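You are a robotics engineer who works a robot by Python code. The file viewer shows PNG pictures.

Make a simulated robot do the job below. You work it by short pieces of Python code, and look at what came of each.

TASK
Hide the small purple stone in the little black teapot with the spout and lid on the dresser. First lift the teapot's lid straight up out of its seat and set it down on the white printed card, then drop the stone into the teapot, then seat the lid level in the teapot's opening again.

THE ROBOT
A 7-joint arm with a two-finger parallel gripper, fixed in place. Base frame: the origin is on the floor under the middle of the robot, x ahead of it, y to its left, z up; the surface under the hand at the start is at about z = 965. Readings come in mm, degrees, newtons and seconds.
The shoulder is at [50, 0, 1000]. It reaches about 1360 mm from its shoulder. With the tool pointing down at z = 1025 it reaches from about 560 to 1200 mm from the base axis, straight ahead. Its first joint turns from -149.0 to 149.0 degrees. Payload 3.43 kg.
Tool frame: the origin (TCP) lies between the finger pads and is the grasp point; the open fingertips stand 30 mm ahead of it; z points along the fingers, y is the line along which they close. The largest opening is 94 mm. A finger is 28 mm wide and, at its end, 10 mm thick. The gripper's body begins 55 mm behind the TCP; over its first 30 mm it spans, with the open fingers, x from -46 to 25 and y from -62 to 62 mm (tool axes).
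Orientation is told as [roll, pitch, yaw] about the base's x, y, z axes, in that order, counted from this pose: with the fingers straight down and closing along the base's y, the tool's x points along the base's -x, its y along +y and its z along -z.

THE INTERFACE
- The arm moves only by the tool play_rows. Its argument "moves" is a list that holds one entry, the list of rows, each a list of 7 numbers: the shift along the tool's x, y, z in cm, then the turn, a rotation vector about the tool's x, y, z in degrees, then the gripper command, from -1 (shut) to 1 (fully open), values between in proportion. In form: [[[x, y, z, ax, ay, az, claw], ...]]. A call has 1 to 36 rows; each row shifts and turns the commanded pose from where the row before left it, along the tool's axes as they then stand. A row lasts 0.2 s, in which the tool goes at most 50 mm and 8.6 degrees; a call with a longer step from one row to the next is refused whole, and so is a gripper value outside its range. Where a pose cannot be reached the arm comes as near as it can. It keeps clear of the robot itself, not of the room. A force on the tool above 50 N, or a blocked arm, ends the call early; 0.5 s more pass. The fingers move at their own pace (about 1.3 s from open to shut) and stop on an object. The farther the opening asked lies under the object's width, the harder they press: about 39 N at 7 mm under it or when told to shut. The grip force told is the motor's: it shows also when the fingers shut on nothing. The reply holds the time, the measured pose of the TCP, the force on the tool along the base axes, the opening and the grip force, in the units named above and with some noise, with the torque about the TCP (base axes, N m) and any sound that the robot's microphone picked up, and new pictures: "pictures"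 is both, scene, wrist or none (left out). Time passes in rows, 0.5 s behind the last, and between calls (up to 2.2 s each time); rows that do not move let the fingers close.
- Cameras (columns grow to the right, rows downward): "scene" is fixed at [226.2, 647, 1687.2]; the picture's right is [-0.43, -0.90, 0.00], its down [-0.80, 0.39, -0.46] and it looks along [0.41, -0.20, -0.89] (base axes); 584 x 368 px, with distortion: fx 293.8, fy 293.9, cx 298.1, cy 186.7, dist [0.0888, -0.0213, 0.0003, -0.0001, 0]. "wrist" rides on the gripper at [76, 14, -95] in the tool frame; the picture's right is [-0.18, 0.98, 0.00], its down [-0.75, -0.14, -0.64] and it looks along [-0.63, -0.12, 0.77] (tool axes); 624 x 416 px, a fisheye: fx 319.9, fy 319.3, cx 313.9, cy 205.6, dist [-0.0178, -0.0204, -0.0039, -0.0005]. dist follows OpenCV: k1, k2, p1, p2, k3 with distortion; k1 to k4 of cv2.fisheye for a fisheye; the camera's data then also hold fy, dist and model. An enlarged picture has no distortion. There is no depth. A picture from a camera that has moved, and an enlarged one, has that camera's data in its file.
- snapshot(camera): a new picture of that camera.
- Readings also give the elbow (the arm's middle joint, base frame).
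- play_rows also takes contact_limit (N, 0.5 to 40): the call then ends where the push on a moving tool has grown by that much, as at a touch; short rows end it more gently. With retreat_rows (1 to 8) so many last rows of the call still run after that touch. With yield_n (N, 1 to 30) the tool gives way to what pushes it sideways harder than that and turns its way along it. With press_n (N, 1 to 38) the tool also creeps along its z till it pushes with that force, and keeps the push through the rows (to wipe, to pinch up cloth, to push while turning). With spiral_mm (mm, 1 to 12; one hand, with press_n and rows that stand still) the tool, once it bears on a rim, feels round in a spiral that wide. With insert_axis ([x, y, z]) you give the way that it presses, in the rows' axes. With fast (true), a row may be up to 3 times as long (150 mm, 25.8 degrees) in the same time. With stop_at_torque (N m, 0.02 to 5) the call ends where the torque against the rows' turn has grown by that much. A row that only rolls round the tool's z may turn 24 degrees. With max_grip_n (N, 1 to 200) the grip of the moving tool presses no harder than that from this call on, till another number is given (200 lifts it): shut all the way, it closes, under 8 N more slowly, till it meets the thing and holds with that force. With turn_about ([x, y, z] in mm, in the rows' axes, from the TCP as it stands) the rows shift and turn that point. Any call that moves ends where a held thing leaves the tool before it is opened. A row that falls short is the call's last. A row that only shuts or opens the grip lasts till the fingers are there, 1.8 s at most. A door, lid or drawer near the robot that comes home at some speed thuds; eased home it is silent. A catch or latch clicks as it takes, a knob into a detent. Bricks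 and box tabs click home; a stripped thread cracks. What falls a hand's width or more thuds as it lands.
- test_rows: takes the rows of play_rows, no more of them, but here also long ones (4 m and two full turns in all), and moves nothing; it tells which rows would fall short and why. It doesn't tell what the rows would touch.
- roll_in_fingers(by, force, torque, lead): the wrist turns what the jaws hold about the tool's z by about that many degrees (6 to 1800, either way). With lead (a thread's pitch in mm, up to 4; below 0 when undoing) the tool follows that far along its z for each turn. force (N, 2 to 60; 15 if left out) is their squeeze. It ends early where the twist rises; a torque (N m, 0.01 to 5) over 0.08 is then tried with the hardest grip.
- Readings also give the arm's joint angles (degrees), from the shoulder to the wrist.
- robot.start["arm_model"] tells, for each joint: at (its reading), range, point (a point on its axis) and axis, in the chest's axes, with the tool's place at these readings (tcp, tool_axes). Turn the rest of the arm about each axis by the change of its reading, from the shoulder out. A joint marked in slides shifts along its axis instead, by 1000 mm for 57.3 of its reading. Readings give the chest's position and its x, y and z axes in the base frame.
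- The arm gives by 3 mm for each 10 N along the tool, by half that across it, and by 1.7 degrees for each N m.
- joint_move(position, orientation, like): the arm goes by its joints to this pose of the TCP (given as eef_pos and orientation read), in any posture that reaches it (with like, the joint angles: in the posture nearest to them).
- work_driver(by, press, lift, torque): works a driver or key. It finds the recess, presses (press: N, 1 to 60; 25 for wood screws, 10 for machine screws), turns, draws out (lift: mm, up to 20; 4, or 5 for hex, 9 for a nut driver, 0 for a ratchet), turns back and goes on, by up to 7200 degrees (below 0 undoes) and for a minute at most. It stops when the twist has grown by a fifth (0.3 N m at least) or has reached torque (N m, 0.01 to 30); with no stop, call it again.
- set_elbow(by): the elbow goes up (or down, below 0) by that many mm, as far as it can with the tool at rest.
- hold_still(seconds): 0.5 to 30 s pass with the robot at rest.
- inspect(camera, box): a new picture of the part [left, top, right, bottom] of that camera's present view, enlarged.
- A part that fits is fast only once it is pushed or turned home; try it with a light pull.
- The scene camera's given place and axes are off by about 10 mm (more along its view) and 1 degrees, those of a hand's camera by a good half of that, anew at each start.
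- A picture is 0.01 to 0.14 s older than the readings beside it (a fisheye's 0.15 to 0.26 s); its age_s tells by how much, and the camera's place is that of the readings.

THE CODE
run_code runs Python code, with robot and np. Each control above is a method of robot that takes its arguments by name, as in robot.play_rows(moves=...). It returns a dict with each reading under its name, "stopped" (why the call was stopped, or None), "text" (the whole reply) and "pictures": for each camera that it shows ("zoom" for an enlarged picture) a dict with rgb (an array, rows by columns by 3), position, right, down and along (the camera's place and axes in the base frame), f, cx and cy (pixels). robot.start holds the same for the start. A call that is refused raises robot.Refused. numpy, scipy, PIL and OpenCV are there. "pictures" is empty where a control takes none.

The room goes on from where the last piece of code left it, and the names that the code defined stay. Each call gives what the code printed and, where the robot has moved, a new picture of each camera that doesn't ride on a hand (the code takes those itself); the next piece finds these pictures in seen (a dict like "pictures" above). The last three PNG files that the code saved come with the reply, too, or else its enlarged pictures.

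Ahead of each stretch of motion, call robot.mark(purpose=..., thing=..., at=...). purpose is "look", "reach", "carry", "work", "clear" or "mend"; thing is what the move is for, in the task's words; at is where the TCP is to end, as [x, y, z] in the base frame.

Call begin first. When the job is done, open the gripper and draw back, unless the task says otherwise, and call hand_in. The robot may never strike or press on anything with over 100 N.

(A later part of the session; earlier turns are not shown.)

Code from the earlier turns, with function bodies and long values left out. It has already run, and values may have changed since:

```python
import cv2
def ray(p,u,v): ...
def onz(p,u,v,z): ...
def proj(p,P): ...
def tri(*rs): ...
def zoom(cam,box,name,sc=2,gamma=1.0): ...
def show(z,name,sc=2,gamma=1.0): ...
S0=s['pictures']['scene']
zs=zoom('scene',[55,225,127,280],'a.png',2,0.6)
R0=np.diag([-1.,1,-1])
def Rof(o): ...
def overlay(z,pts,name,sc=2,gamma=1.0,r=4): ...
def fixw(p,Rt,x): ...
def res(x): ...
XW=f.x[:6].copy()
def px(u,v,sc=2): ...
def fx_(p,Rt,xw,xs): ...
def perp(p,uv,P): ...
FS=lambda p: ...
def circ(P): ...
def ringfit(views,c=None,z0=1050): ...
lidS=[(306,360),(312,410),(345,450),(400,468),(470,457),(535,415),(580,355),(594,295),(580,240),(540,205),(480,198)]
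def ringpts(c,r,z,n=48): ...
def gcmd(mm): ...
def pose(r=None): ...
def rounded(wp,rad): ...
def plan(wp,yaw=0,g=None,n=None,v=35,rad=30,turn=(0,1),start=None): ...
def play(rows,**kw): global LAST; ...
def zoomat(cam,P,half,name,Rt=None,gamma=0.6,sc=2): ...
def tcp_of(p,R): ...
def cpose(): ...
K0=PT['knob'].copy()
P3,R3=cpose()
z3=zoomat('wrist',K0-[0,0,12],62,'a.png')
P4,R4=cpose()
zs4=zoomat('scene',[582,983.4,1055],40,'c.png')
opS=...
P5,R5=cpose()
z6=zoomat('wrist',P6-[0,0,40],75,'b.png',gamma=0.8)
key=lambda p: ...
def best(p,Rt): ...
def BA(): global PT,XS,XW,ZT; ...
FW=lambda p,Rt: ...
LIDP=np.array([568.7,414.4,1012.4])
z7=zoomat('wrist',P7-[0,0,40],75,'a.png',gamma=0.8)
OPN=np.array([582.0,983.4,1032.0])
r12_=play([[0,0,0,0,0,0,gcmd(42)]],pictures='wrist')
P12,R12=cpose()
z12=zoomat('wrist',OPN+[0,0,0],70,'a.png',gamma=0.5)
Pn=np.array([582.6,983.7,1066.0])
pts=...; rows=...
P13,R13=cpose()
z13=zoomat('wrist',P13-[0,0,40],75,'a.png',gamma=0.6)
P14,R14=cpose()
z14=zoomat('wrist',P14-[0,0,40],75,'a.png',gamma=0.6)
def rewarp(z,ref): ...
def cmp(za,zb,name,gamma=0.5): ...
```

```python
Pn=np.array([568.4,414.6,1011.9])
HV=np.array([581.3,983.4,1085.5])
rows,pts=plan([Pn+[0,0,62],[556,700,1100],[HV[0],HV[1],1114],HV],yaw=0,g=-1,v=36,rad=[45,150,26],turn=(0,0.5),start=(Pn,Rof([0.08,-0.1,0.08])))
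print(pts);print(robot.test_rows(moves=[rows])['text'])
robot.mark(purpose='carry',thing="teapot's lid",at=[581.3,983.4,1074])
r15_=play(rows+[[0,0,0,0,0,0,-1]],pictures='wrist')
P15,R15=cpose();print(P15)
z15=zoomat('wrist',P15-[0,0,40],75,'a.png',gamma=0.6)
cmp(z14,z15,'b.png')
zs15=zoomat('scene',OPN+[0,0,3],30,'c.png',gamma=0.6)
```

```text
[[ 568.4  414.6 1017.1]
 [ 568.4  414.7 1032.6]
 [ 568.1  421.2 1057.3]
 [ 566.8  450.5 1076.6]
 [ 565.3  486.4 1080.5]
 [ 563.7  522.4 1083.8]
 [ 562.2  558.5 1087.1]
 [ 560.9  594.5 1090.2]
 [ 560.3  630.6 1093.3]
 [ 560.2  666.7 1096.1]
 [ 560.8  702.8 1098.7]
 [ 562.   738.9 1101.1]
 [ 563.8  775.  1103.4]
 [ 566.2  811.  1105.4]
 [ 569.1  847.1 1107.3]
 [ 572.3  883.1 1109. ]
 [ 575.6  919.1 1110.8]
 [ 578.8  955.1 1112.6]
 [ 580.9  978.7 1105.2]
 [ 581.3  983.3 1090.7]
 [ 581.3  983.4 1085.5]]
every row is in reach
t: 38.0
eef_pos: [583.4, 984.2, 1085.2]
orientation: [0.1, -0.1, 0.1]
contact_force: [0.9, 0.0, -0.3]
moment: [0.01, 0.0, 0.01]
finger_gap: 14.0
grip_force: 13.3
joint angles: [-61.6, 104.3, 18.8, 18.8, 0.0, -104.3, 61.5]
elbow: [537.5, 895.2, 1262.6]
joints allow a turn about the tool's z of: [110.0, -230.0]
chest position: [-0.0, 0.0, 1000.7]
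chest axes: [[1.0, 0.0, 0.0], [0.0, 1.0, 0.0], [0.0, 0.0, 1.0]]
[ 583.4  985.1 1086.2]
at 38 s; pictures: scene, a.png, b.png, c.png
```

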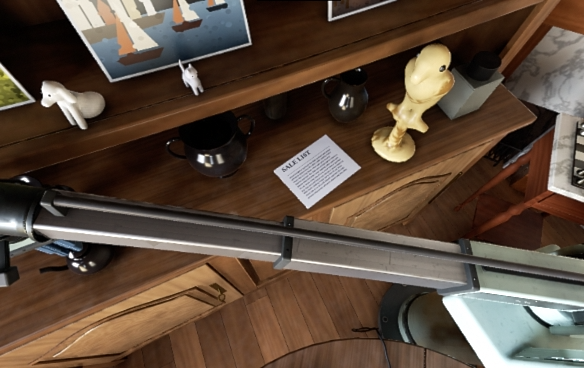

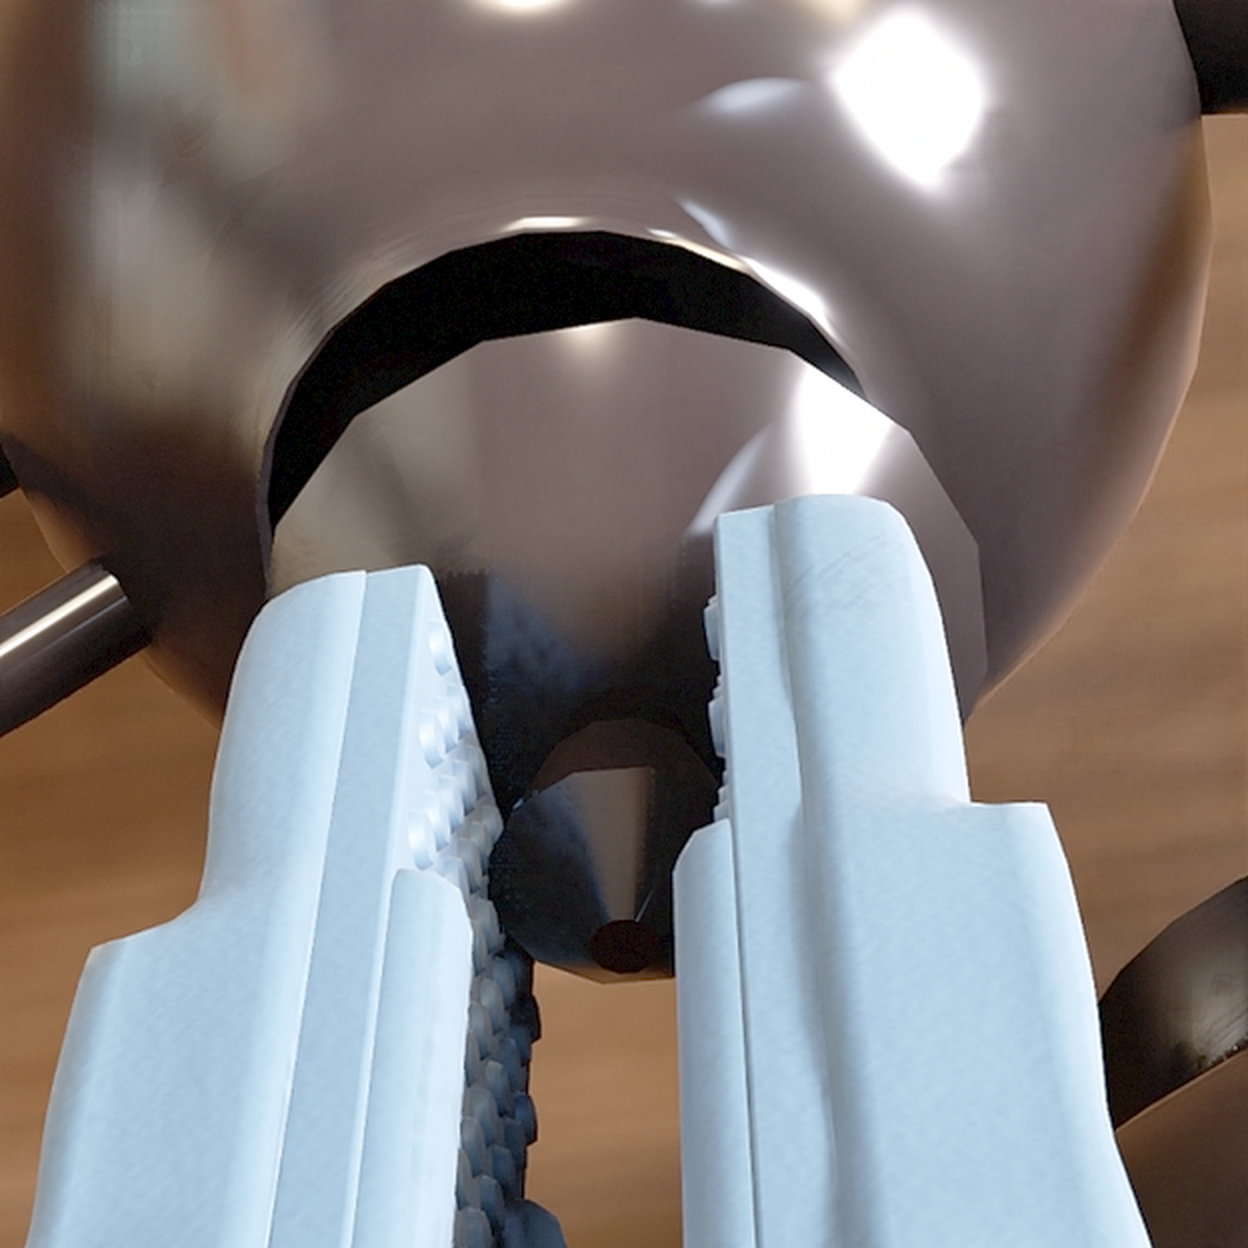

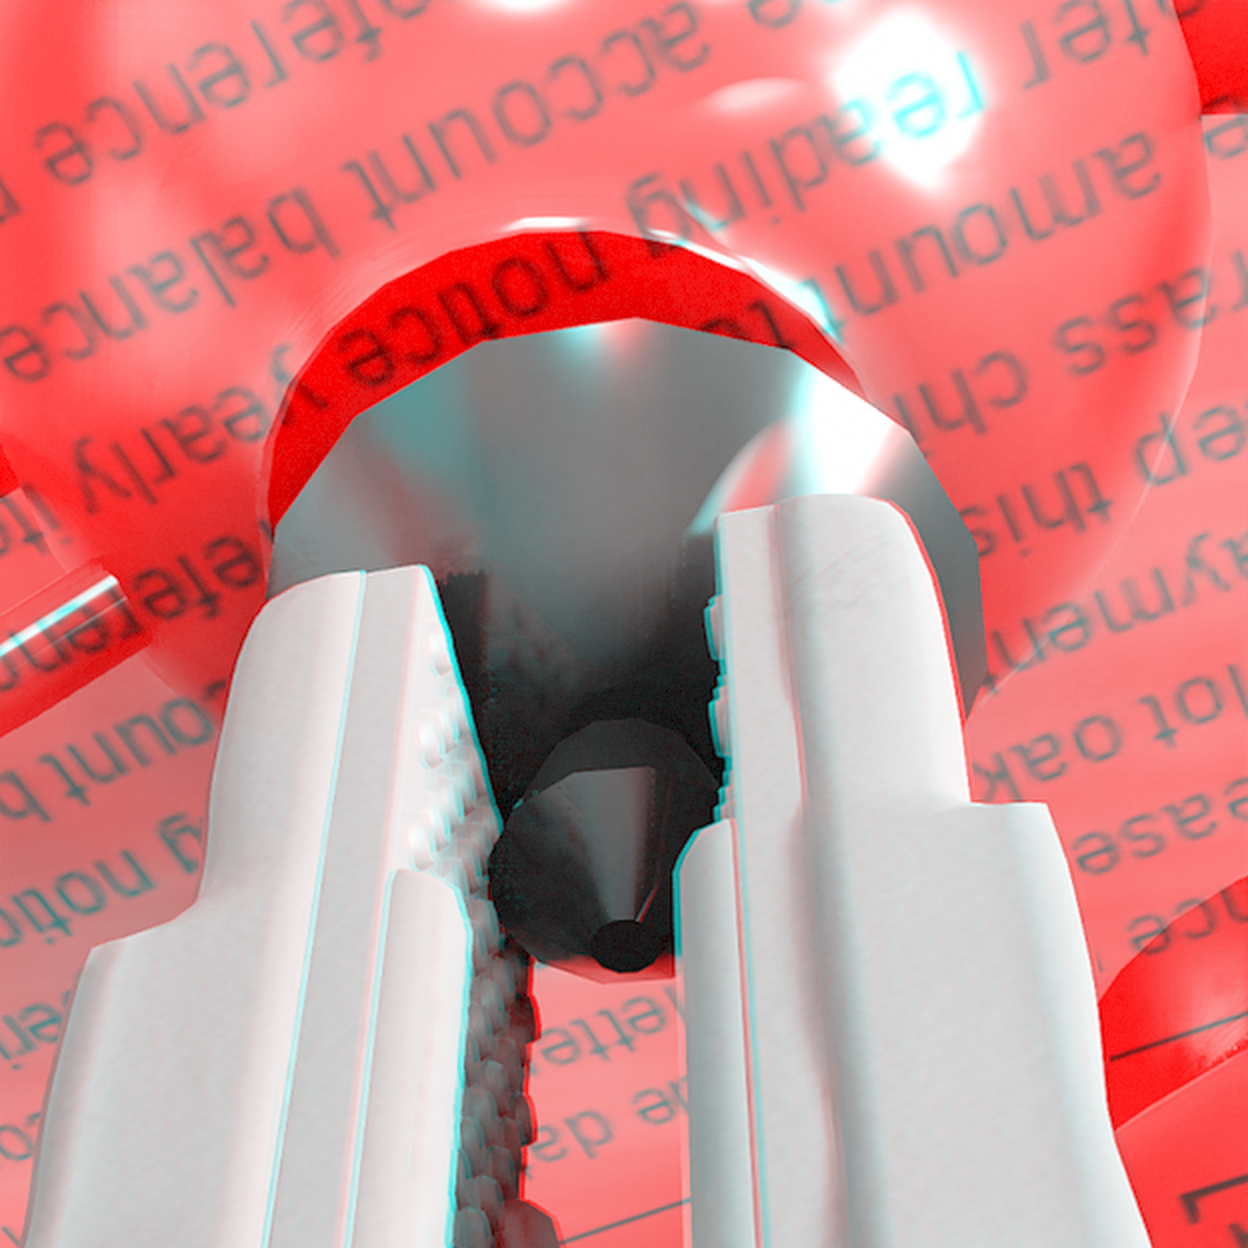

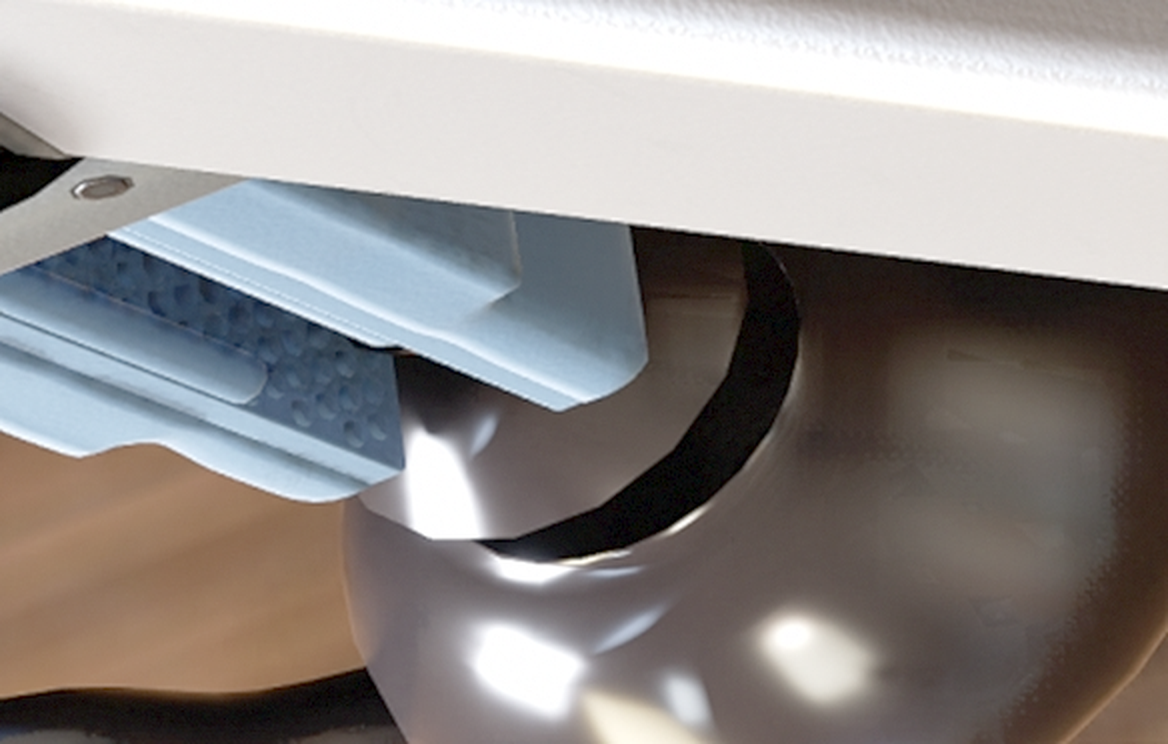

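```python
op15=[(274,450),(298,385),(330,335),(381,287),(447,252),(522,233),(600,231),(675,244),(748,273),(810,320),(858,380)]
ld15=[(275,530),(356,415),(485,341),(638,317),(790,350),(912,430),(978,545),(988,670),(605,983)]
def circat(z,R,P,pts,h):
    c,r,e=circ([onz(fixw(z,R,XW),*px(*a),P[2]-h) for a in pts]);return np.round(c-P[:2],2).tolist(),r,e
for h in (52.5,53.5,54.5): print('opening rel TCP',h,circat(z15,R15,P15,op15,h))
for h in (42,43,44): print('lid rel TCP',h,circat(z15,R15,P15,ld15,h))
for h in (14,15,16): print('knob',h,onz(fixw(z15,R15,XW),*px(625,946),P15[2]-h)-P15)
ld3=[(274,158),(437,64),(630,34),(815,73),(970,175),(1056,318),(1068,475)]
for h in (42,43,44): print('first grip lid rel TCP',h,circat(z3,R3,P3,ld3,h))
for h in (15,16): print('knob',h,onz(fixw(z3,R3,XW),*px(612,821),P3[2]-h)-P3)
op12=[(257,605),(283,535),(325,475),(388,420),(467,382),(556,361),(651,359),(742,375),(826,408),(900,460),(955,520),(988,590),(997,665)]
for h in (33,34,35): print('opening in z12',h,circat(z12,R12,P12,op12,h),P12)
# scene: fingertip corner against opening
for zz,Pp,uv,g_ in ((zs15,P15,(560,411),7),(zs4,P4,(473,367),6.9)):
    print(onz(FS(zz),*px(*uv),Pp[2]-30)+[14,g_+0.9,30])
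```

```text
opening rel TCP 52.5 ([-1.96, -2.52], np.float64(19.8), 0.07)
opening rel TCP 53.5 ([-1.39, -2.64], np.float64(19.9), 0.07)
opening rel TCP 54.5 ([-0.81, -2.77], np.float64(20.0), 0.07)
lid rel TCP 42 ([3.5, -1.09], np.float64(23.9), 0.62)
lid rel TCP 43 ([4.17, -1.22], np.float64(24.0), 0.62)
lid rel TCP 44 ([4.83, -1.34], np.float64(24.2), 0.63)
knob 14 [  1.3  -0.3 -14. ]
knob 15 [  2.2  -0.4 -15. ]
knob 16 [  3.   -0.6 -16. ]
first grip lid rel TCP 42 ([0.79, -0.03], np.float64(22.5), 0.04)
first grip lid rel TCP 43 ([1.43, -0.15], np.float64(22.7), 0.04)
first grip lid rel TCP 44 ([2.07, -0.27], np.float64(22.8), 0.04)
knob 15 [  1.3  -0.2 -15. ]
knob 16 [  2.1  -0.3 -16. ]
opening in z12 33 ([0.13, -0.37], np.float64(20.1), 0.1) [ 583.7  982.9 1065.9]
opening in z12 34 ([0.82, -0.5], np.float64(20.3), 0.1) [ 583.7  982.9 1065.9]
opening in z12 35 ([1.51, -0.63], np.float64(20.4), 0.1) [ 583.7  982.9 1065.9]
[ 582.6  984.1 1086.2]
[ 581.1  982.1 1124.5]
at 38 s; pictures: none, as the robot has not moved
```

```python
for h in (41,42): print('lid rel TCP',h,circat(z15,R15,P15,ld15[:-1],h))
zs15b=zoomat('scene',OPN+[0,0,5],18,'c.png',gamma=0.5)
ldS=[(747,290),(730,370),(677,449),(600,507),(517,539),(432,538),(363,505)]
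opS15=[(793,290),(800,325),(796,370),(775,420),(745,463),(703,505),(657,535),(608,553),(560,560),(512,556),(478,542)]
for z in (1043,1044): print('lid scene',z,circ([onz(FS(zs15),*px(*a),z) for a in ldS]))
print('op scene',circ([onz(FS(zs15),*px(*a),1032) for a in opS15]))
print('op scene full',circ([onz(FS(zs4),*px(*a),1032) for a in opS]))
print('seated lid scene',circ([onz(FS(zs),*px(*a),1032) for a in lidS]))
```

```text
lid rel TCP 41 ([1.0, -0.21], np.float64(22.3), 0.05)
lid rel TCP 42 ([1.65, -0.33], np.float64(22.4), 0.05)
lid scene 1043 (array([584.4, 984.5]), np.float64(22.0), 0.09)
lid scene 1044 (array([583.8, 983.9]), np.float64(22.0), 0.09)
op scene (array([582.7, 983.4]), np.float64(20.1), 0.07)
op scene full (array([582.2, 983.4]), np.float64(19.7), 0.18)
seated lid scene (array([582.2, 983.1]), np.float64(22.2), 0.15)
at 38 s; pictures: c.png
```

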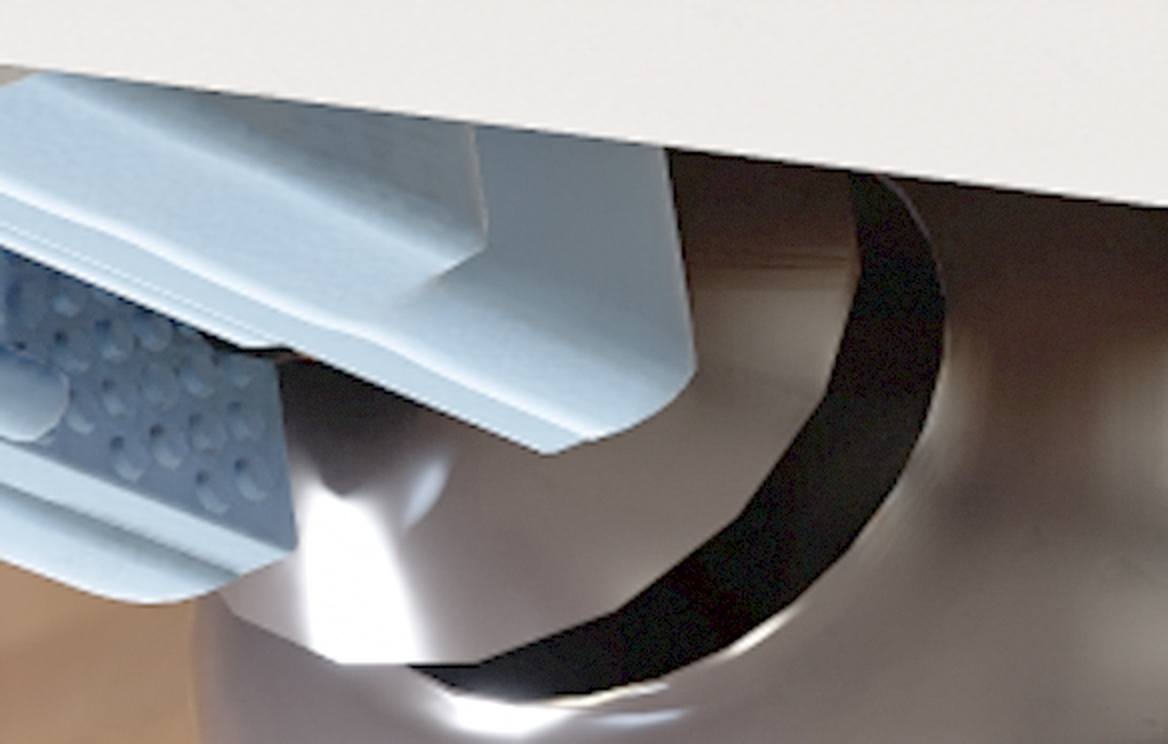

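```python
r16_=play([[0.13,-0.08,0.2,0,0,0,-1],[0.09,-0.06,0.2,0,0,0,-1],[0,0,0.05,0,0,0,-1]])
P16,R16=cpose();print(P16)
z16=zoomat('wrist',P16-[0,0,40],75,'a.png',gamma=0.6)
zs16=zoomat('scene',OPN+[0,0,5],18,'c.png',gamma=0.5)
```

```text
t: 38.9
eef_pos: [581.7, 984.1, 1080.2]
orientation: [0.1, -0.1, 0.1]
contact_force: [0.1, 0.4, -0.5]
moment: [-0.07, 0.0, 0.02]
finger_gap: 14.0
grip_force: 13.4
joint angles: [-61.6, 104.1, 18.7, 18.7, 0.0, -104.1, 61.5]
elbow: [537.9, 898.6, 1256.5]
joints allow a turn about the tool's z of: [110.0, -230.0]
chest position: [-0.0, 0.0, 1000.7]
chest axes: [[1.0, 0.0, 0.0], [0.0, 1.0, 0.0], [0.0, 0.0, 1.0]]
[ 582.4  982.4 1080.5]
at 39 s; pictures: scene, a.png, c.png
```

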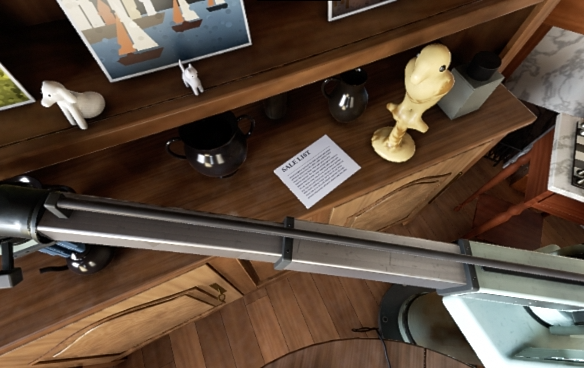

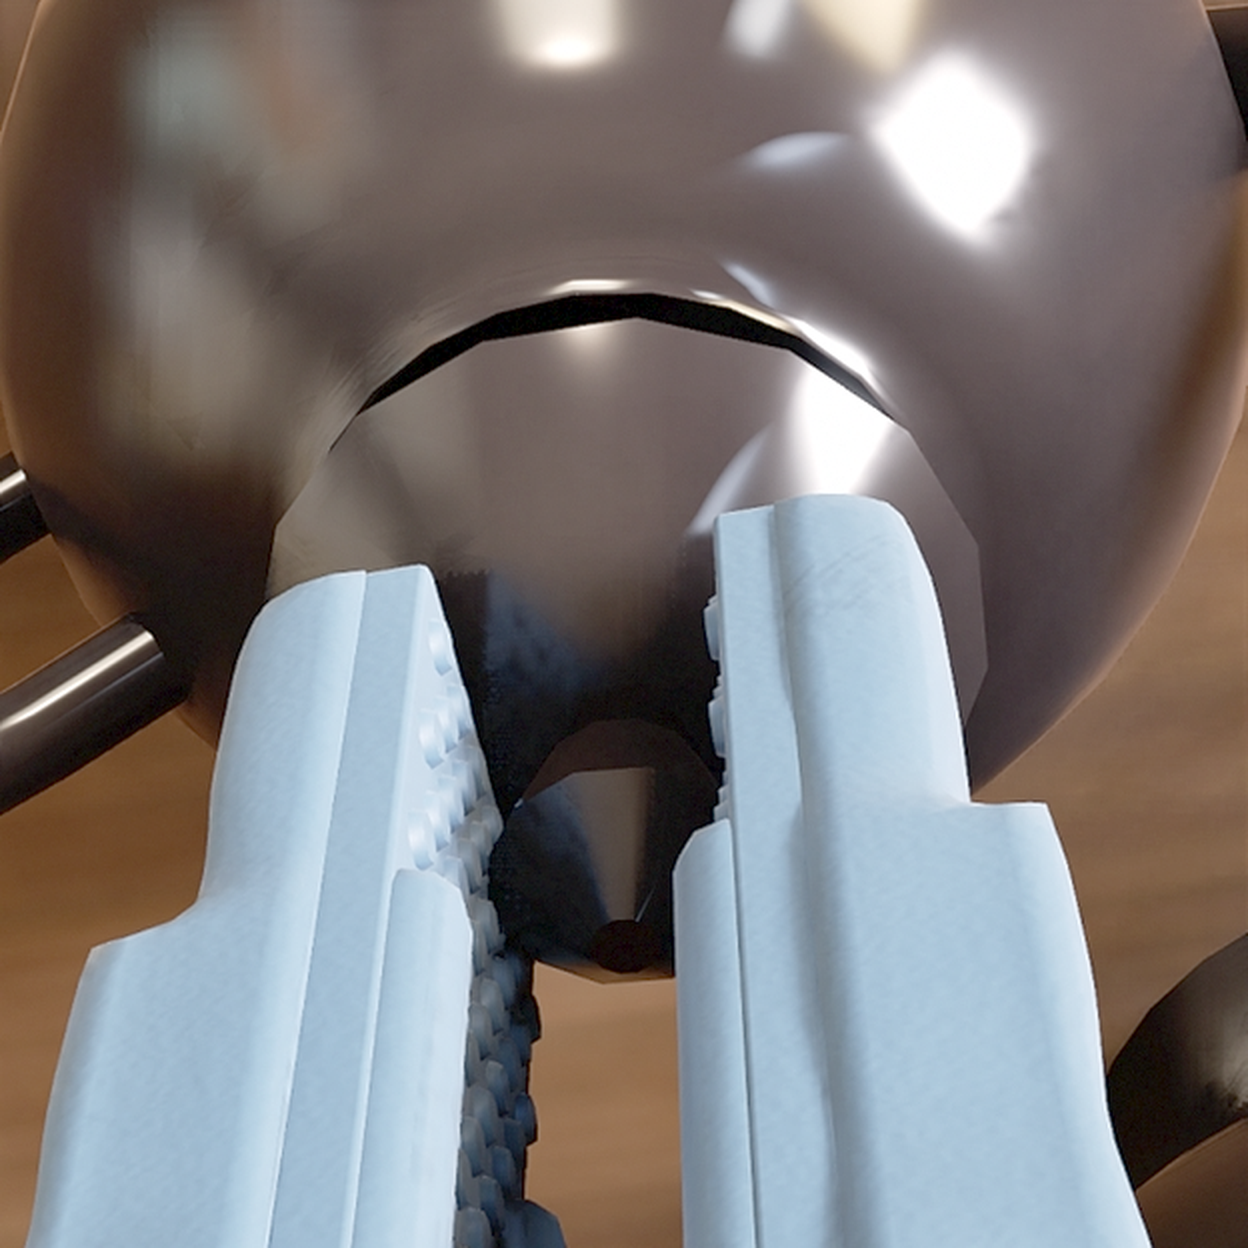

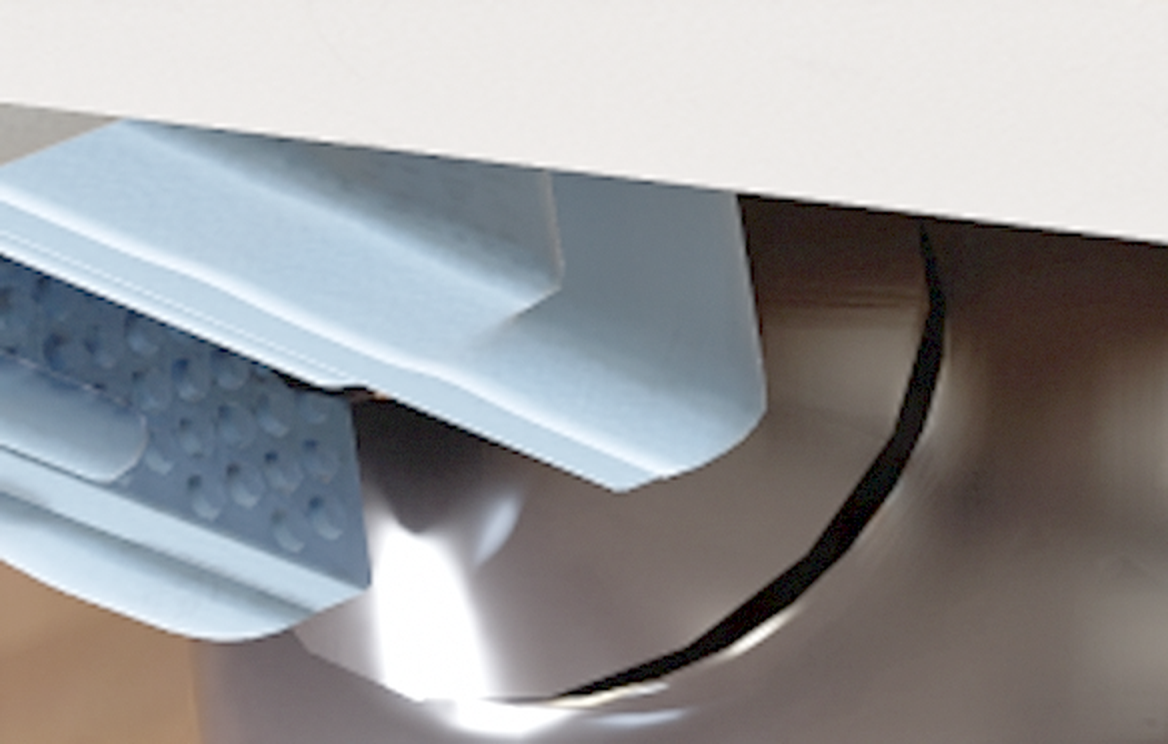

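```python
robot.mark(purpose='carry',thing="teapot's lid",at=[581.4,983.3,1073.7])
r17_=play([[0.02,0,0.12,0,0,0,-1]]+[[0,0,0.1,0,0,0,-1]]*10,contact_limit=2.5)
P17,R17=cpose();print(P17)
z17=zoomat('wrist',K0-[0,0,12],62,'a.png',gamma=0.6)
cmp(z3,z17,'b.png')
zs17=zoomat('scene',OPN+[0,0,5],18,'c.png',gamma=0.5)
```

```text
t: 41.3
eef_pos: [582.0, 981.8, 1074.6]
orientation: [0.1, -0.1, 0.1]
contact_force: [0.5, -0.3, 1.2]
moment: [0.03, -0.02, 0.01]
finger_gap: 14.0
grip_force: 13.7
joint angles: [-61.6, 103.8, 18.6, 18.6, 0.0, -103.8, 61.5]
elbow: [534.6, 896.8, 1250.5]
joints allow a turn about the tool's z of: [110.0, -230.0]
chest position: [-0.0, 0.0, 1000.7]
chest axes: [[1.0, 0.0, 0.0], [0.0, 1.0, 0.0], [0.0, 0.0, 1.0]]
stopped in row 9: the force on the tool changed by as much as was asked; the commanded pose now lies on the row's line, as far along as the tool got
[ 580.7  982.9 1074.1]
at 41 s; pictures: scene, a.png, b.png, c.png
```

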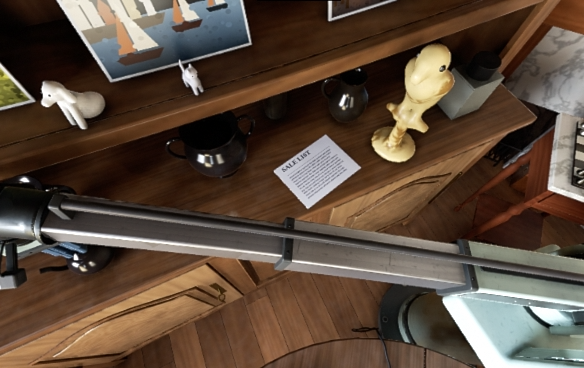

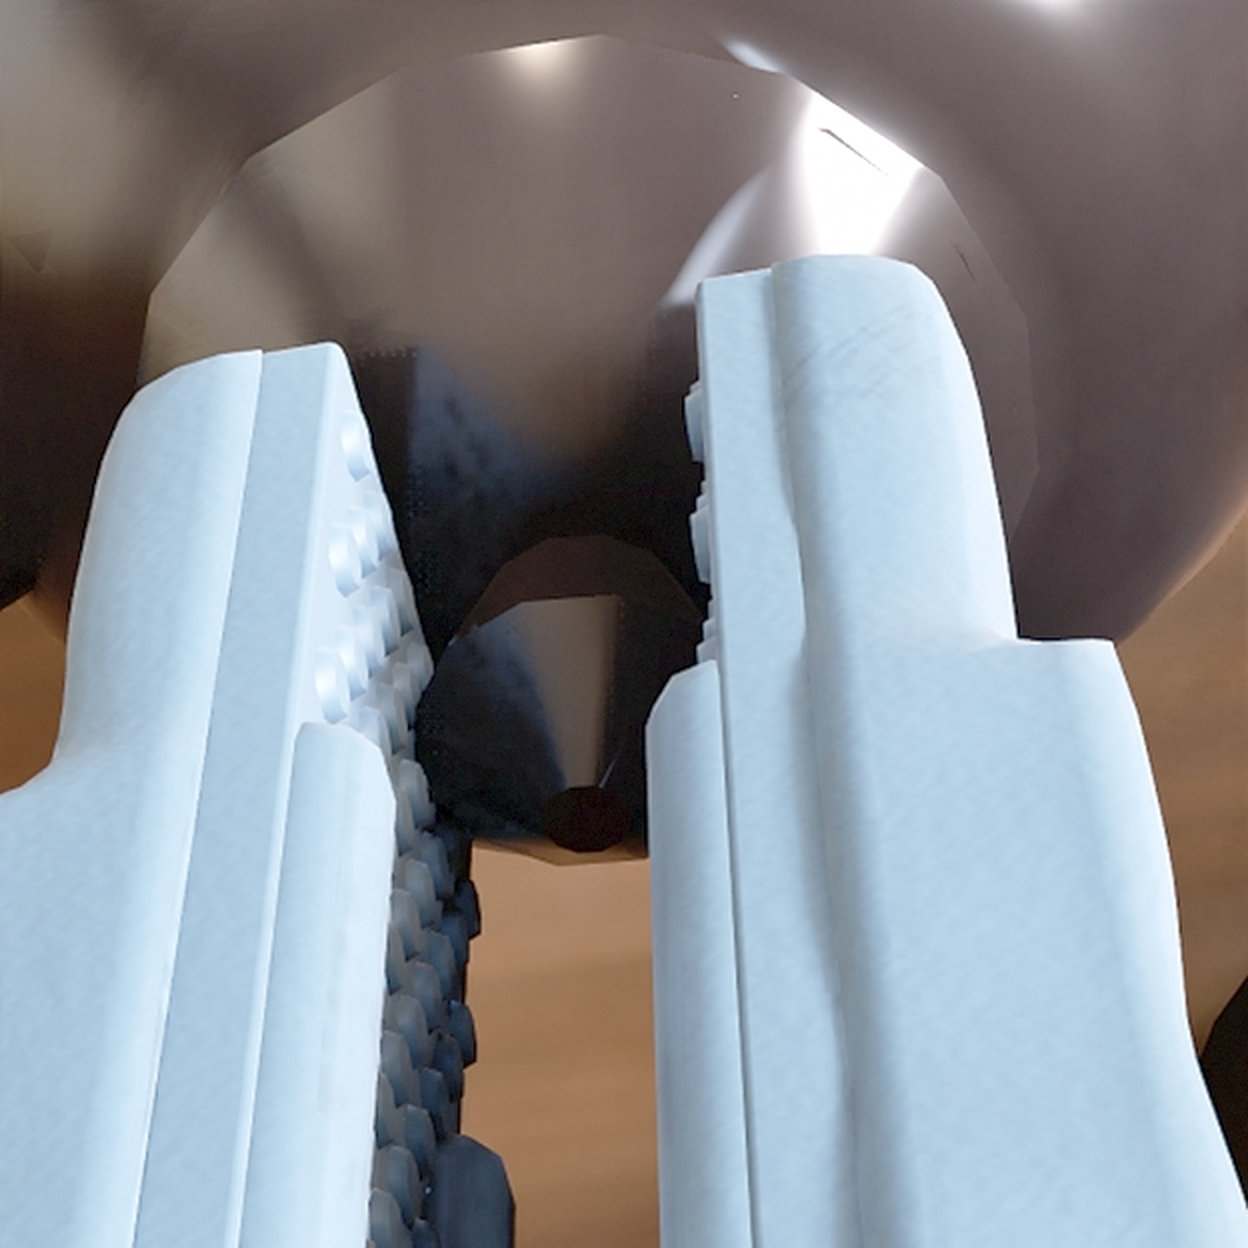

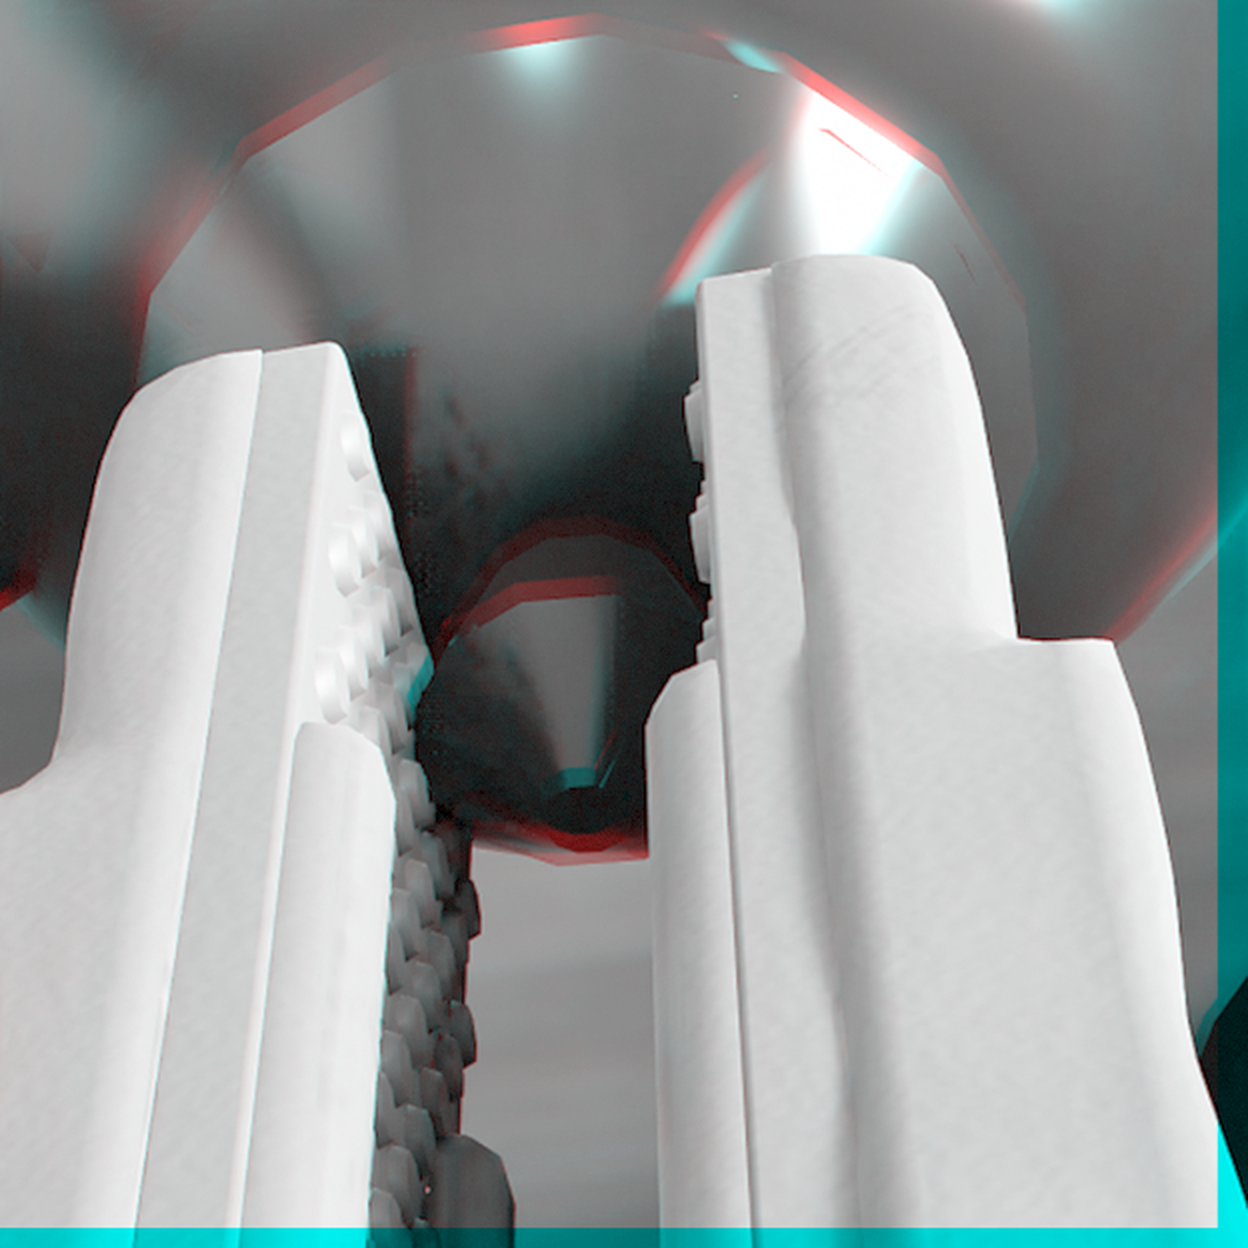

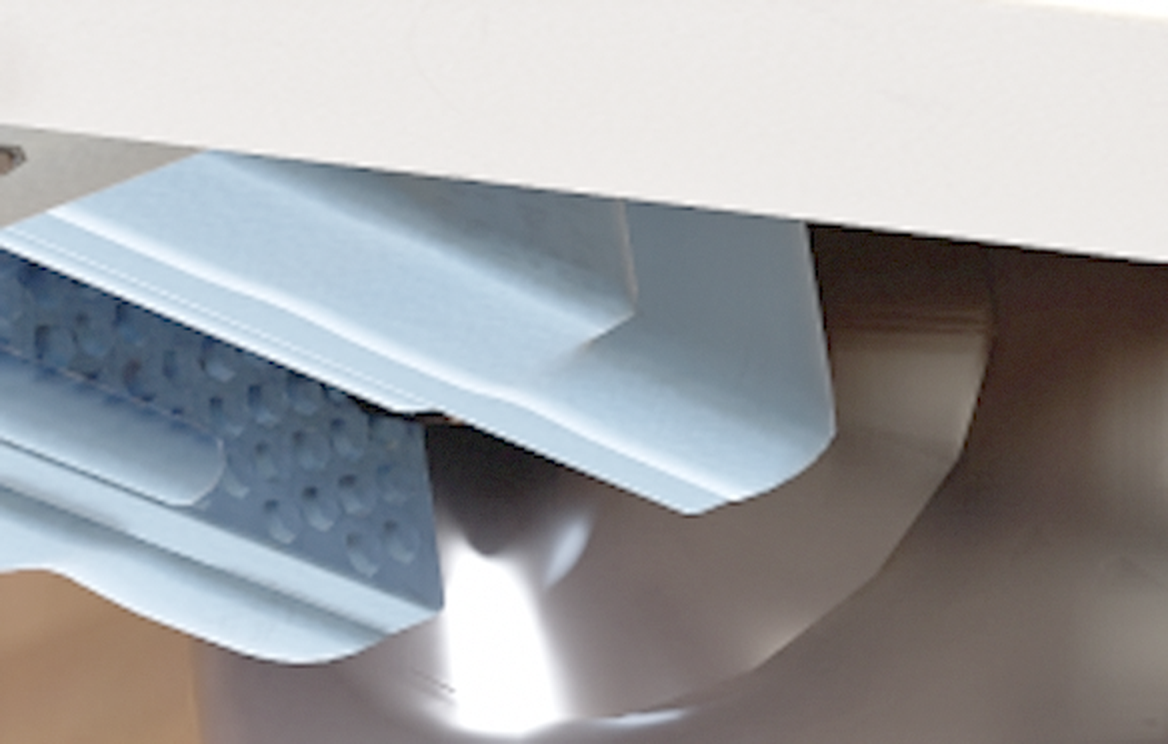

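```python
Pn=np.array([581.3,982.7,1074.2]);END=np.array([555,850,1130.])
robot.mark(purpose='clear',thing="teapot's lid",at=END.tolist())
rows,pts=plan([Pn+[0,0,46],END],yaw=0,g=1,v=24,rad=22,start=(Pn,R0))
print(pts)
r18_=play([[0,0,0,0,0,0,gcmd(30)]]+rows,pictures='wrist')
zs18=robot.inspect(camera='scene',box=[55,225,127,280])['pictures']['zoom']
cmp(zs,zs18,'a.png',0.6)
z18=zoomat('wrist',K0-[0,0,25],50,'b.png',gamma=0.6)
S18=robot.snapshot(camera='scene')['pictures']['scene'];cmp(S0,S18,'c.png',0.7)
```

```text
[[ 581.3  982.7 1077.5]
 [ 581.3  982.7 1087.3]
 [ 581.2  982.3 1103.7]
 [ 578.5  968.7 1120.4]
 [ 574.1  946.4 1122.9]
 [ 569.6  923.9 1124.5]
 [ 565.2  901.4 1126.2]
 [ 560.7  878.9 1127.9]
 [ 557.5  862.8 1129.1]
 [ 555.6  853.2 1129.8]
 [ 555.   850.  1130. ]]
t: 44.5
eef_pos: [552.8, 850.2, 1131.0]
orientation: [0.1, -0.1, 0.1]
contact_force: [-0.1, 0.6, -0.2]
moment: [-0.02, -0.01, -0.01]
finger_gap: 93.9
grip_force: 0.1
joint angles: [-59.4, 108.6, 15.5, 15.5, 0.0, -108.5, 59.2]
elbow: [505.0, 768.1, 1298.8]
joints allow a turn about the tool's z of: [110.0, -230.0]
chest position: [-0.0, 0.0, 1000.7]
chest axes: [[1.0, 0.0, 0.0], [0.0, 1.0, 0.0], [0.0, 0.0, 1.0]]
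at 45 s; pictures: scene, a.png, b.png, c.png
```

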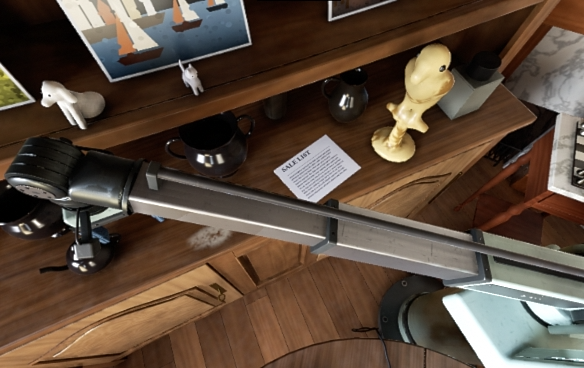

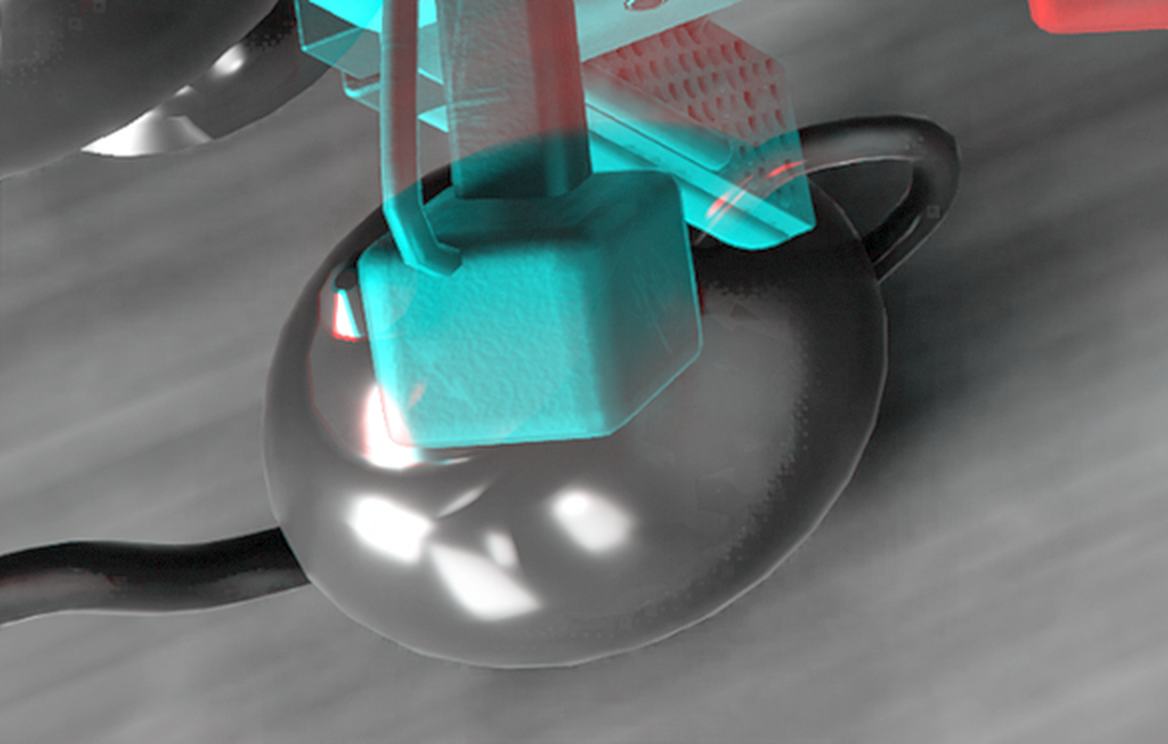

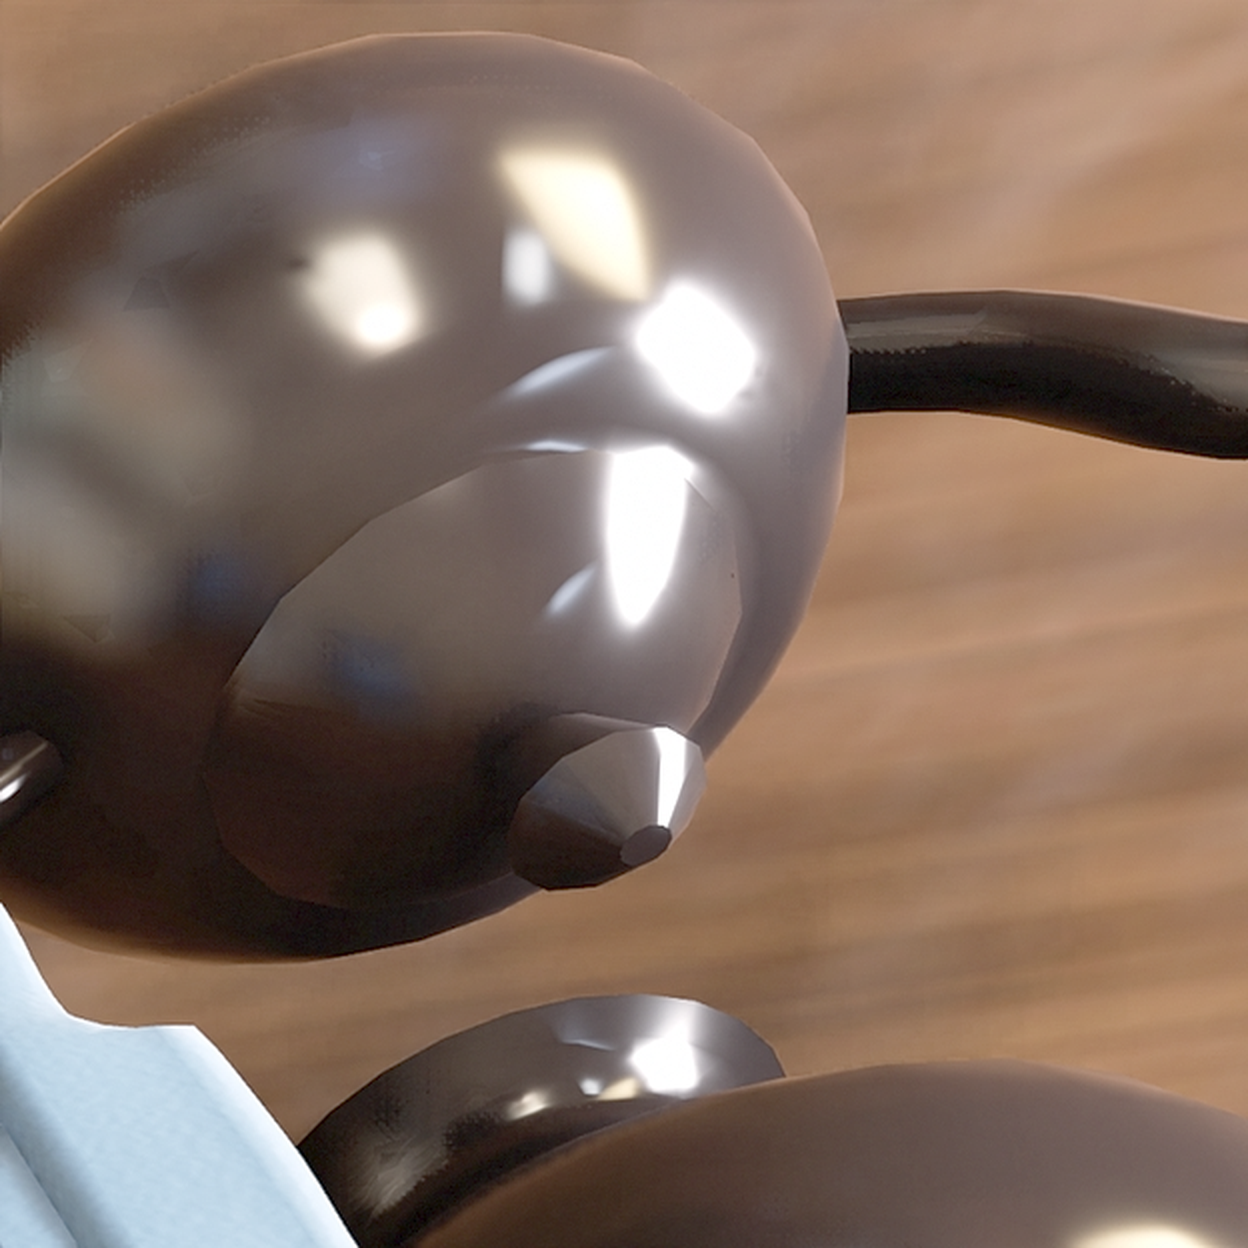

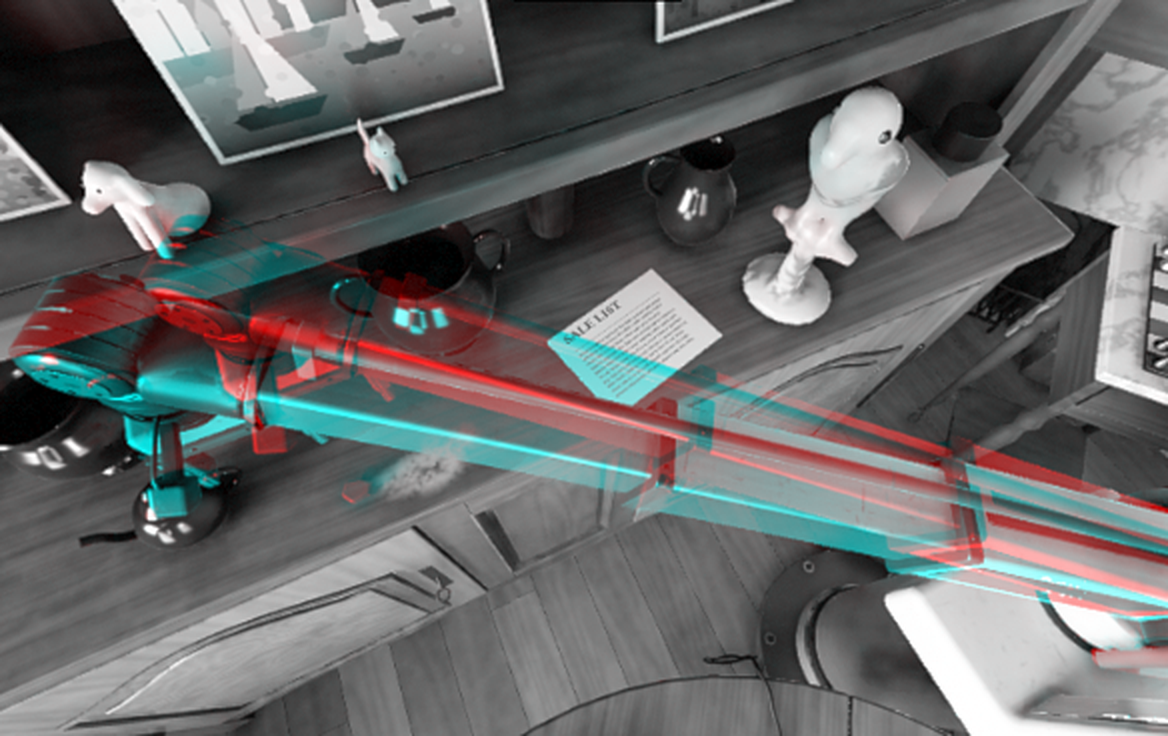

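Request:
hand_in()

```text
Handed in.
```

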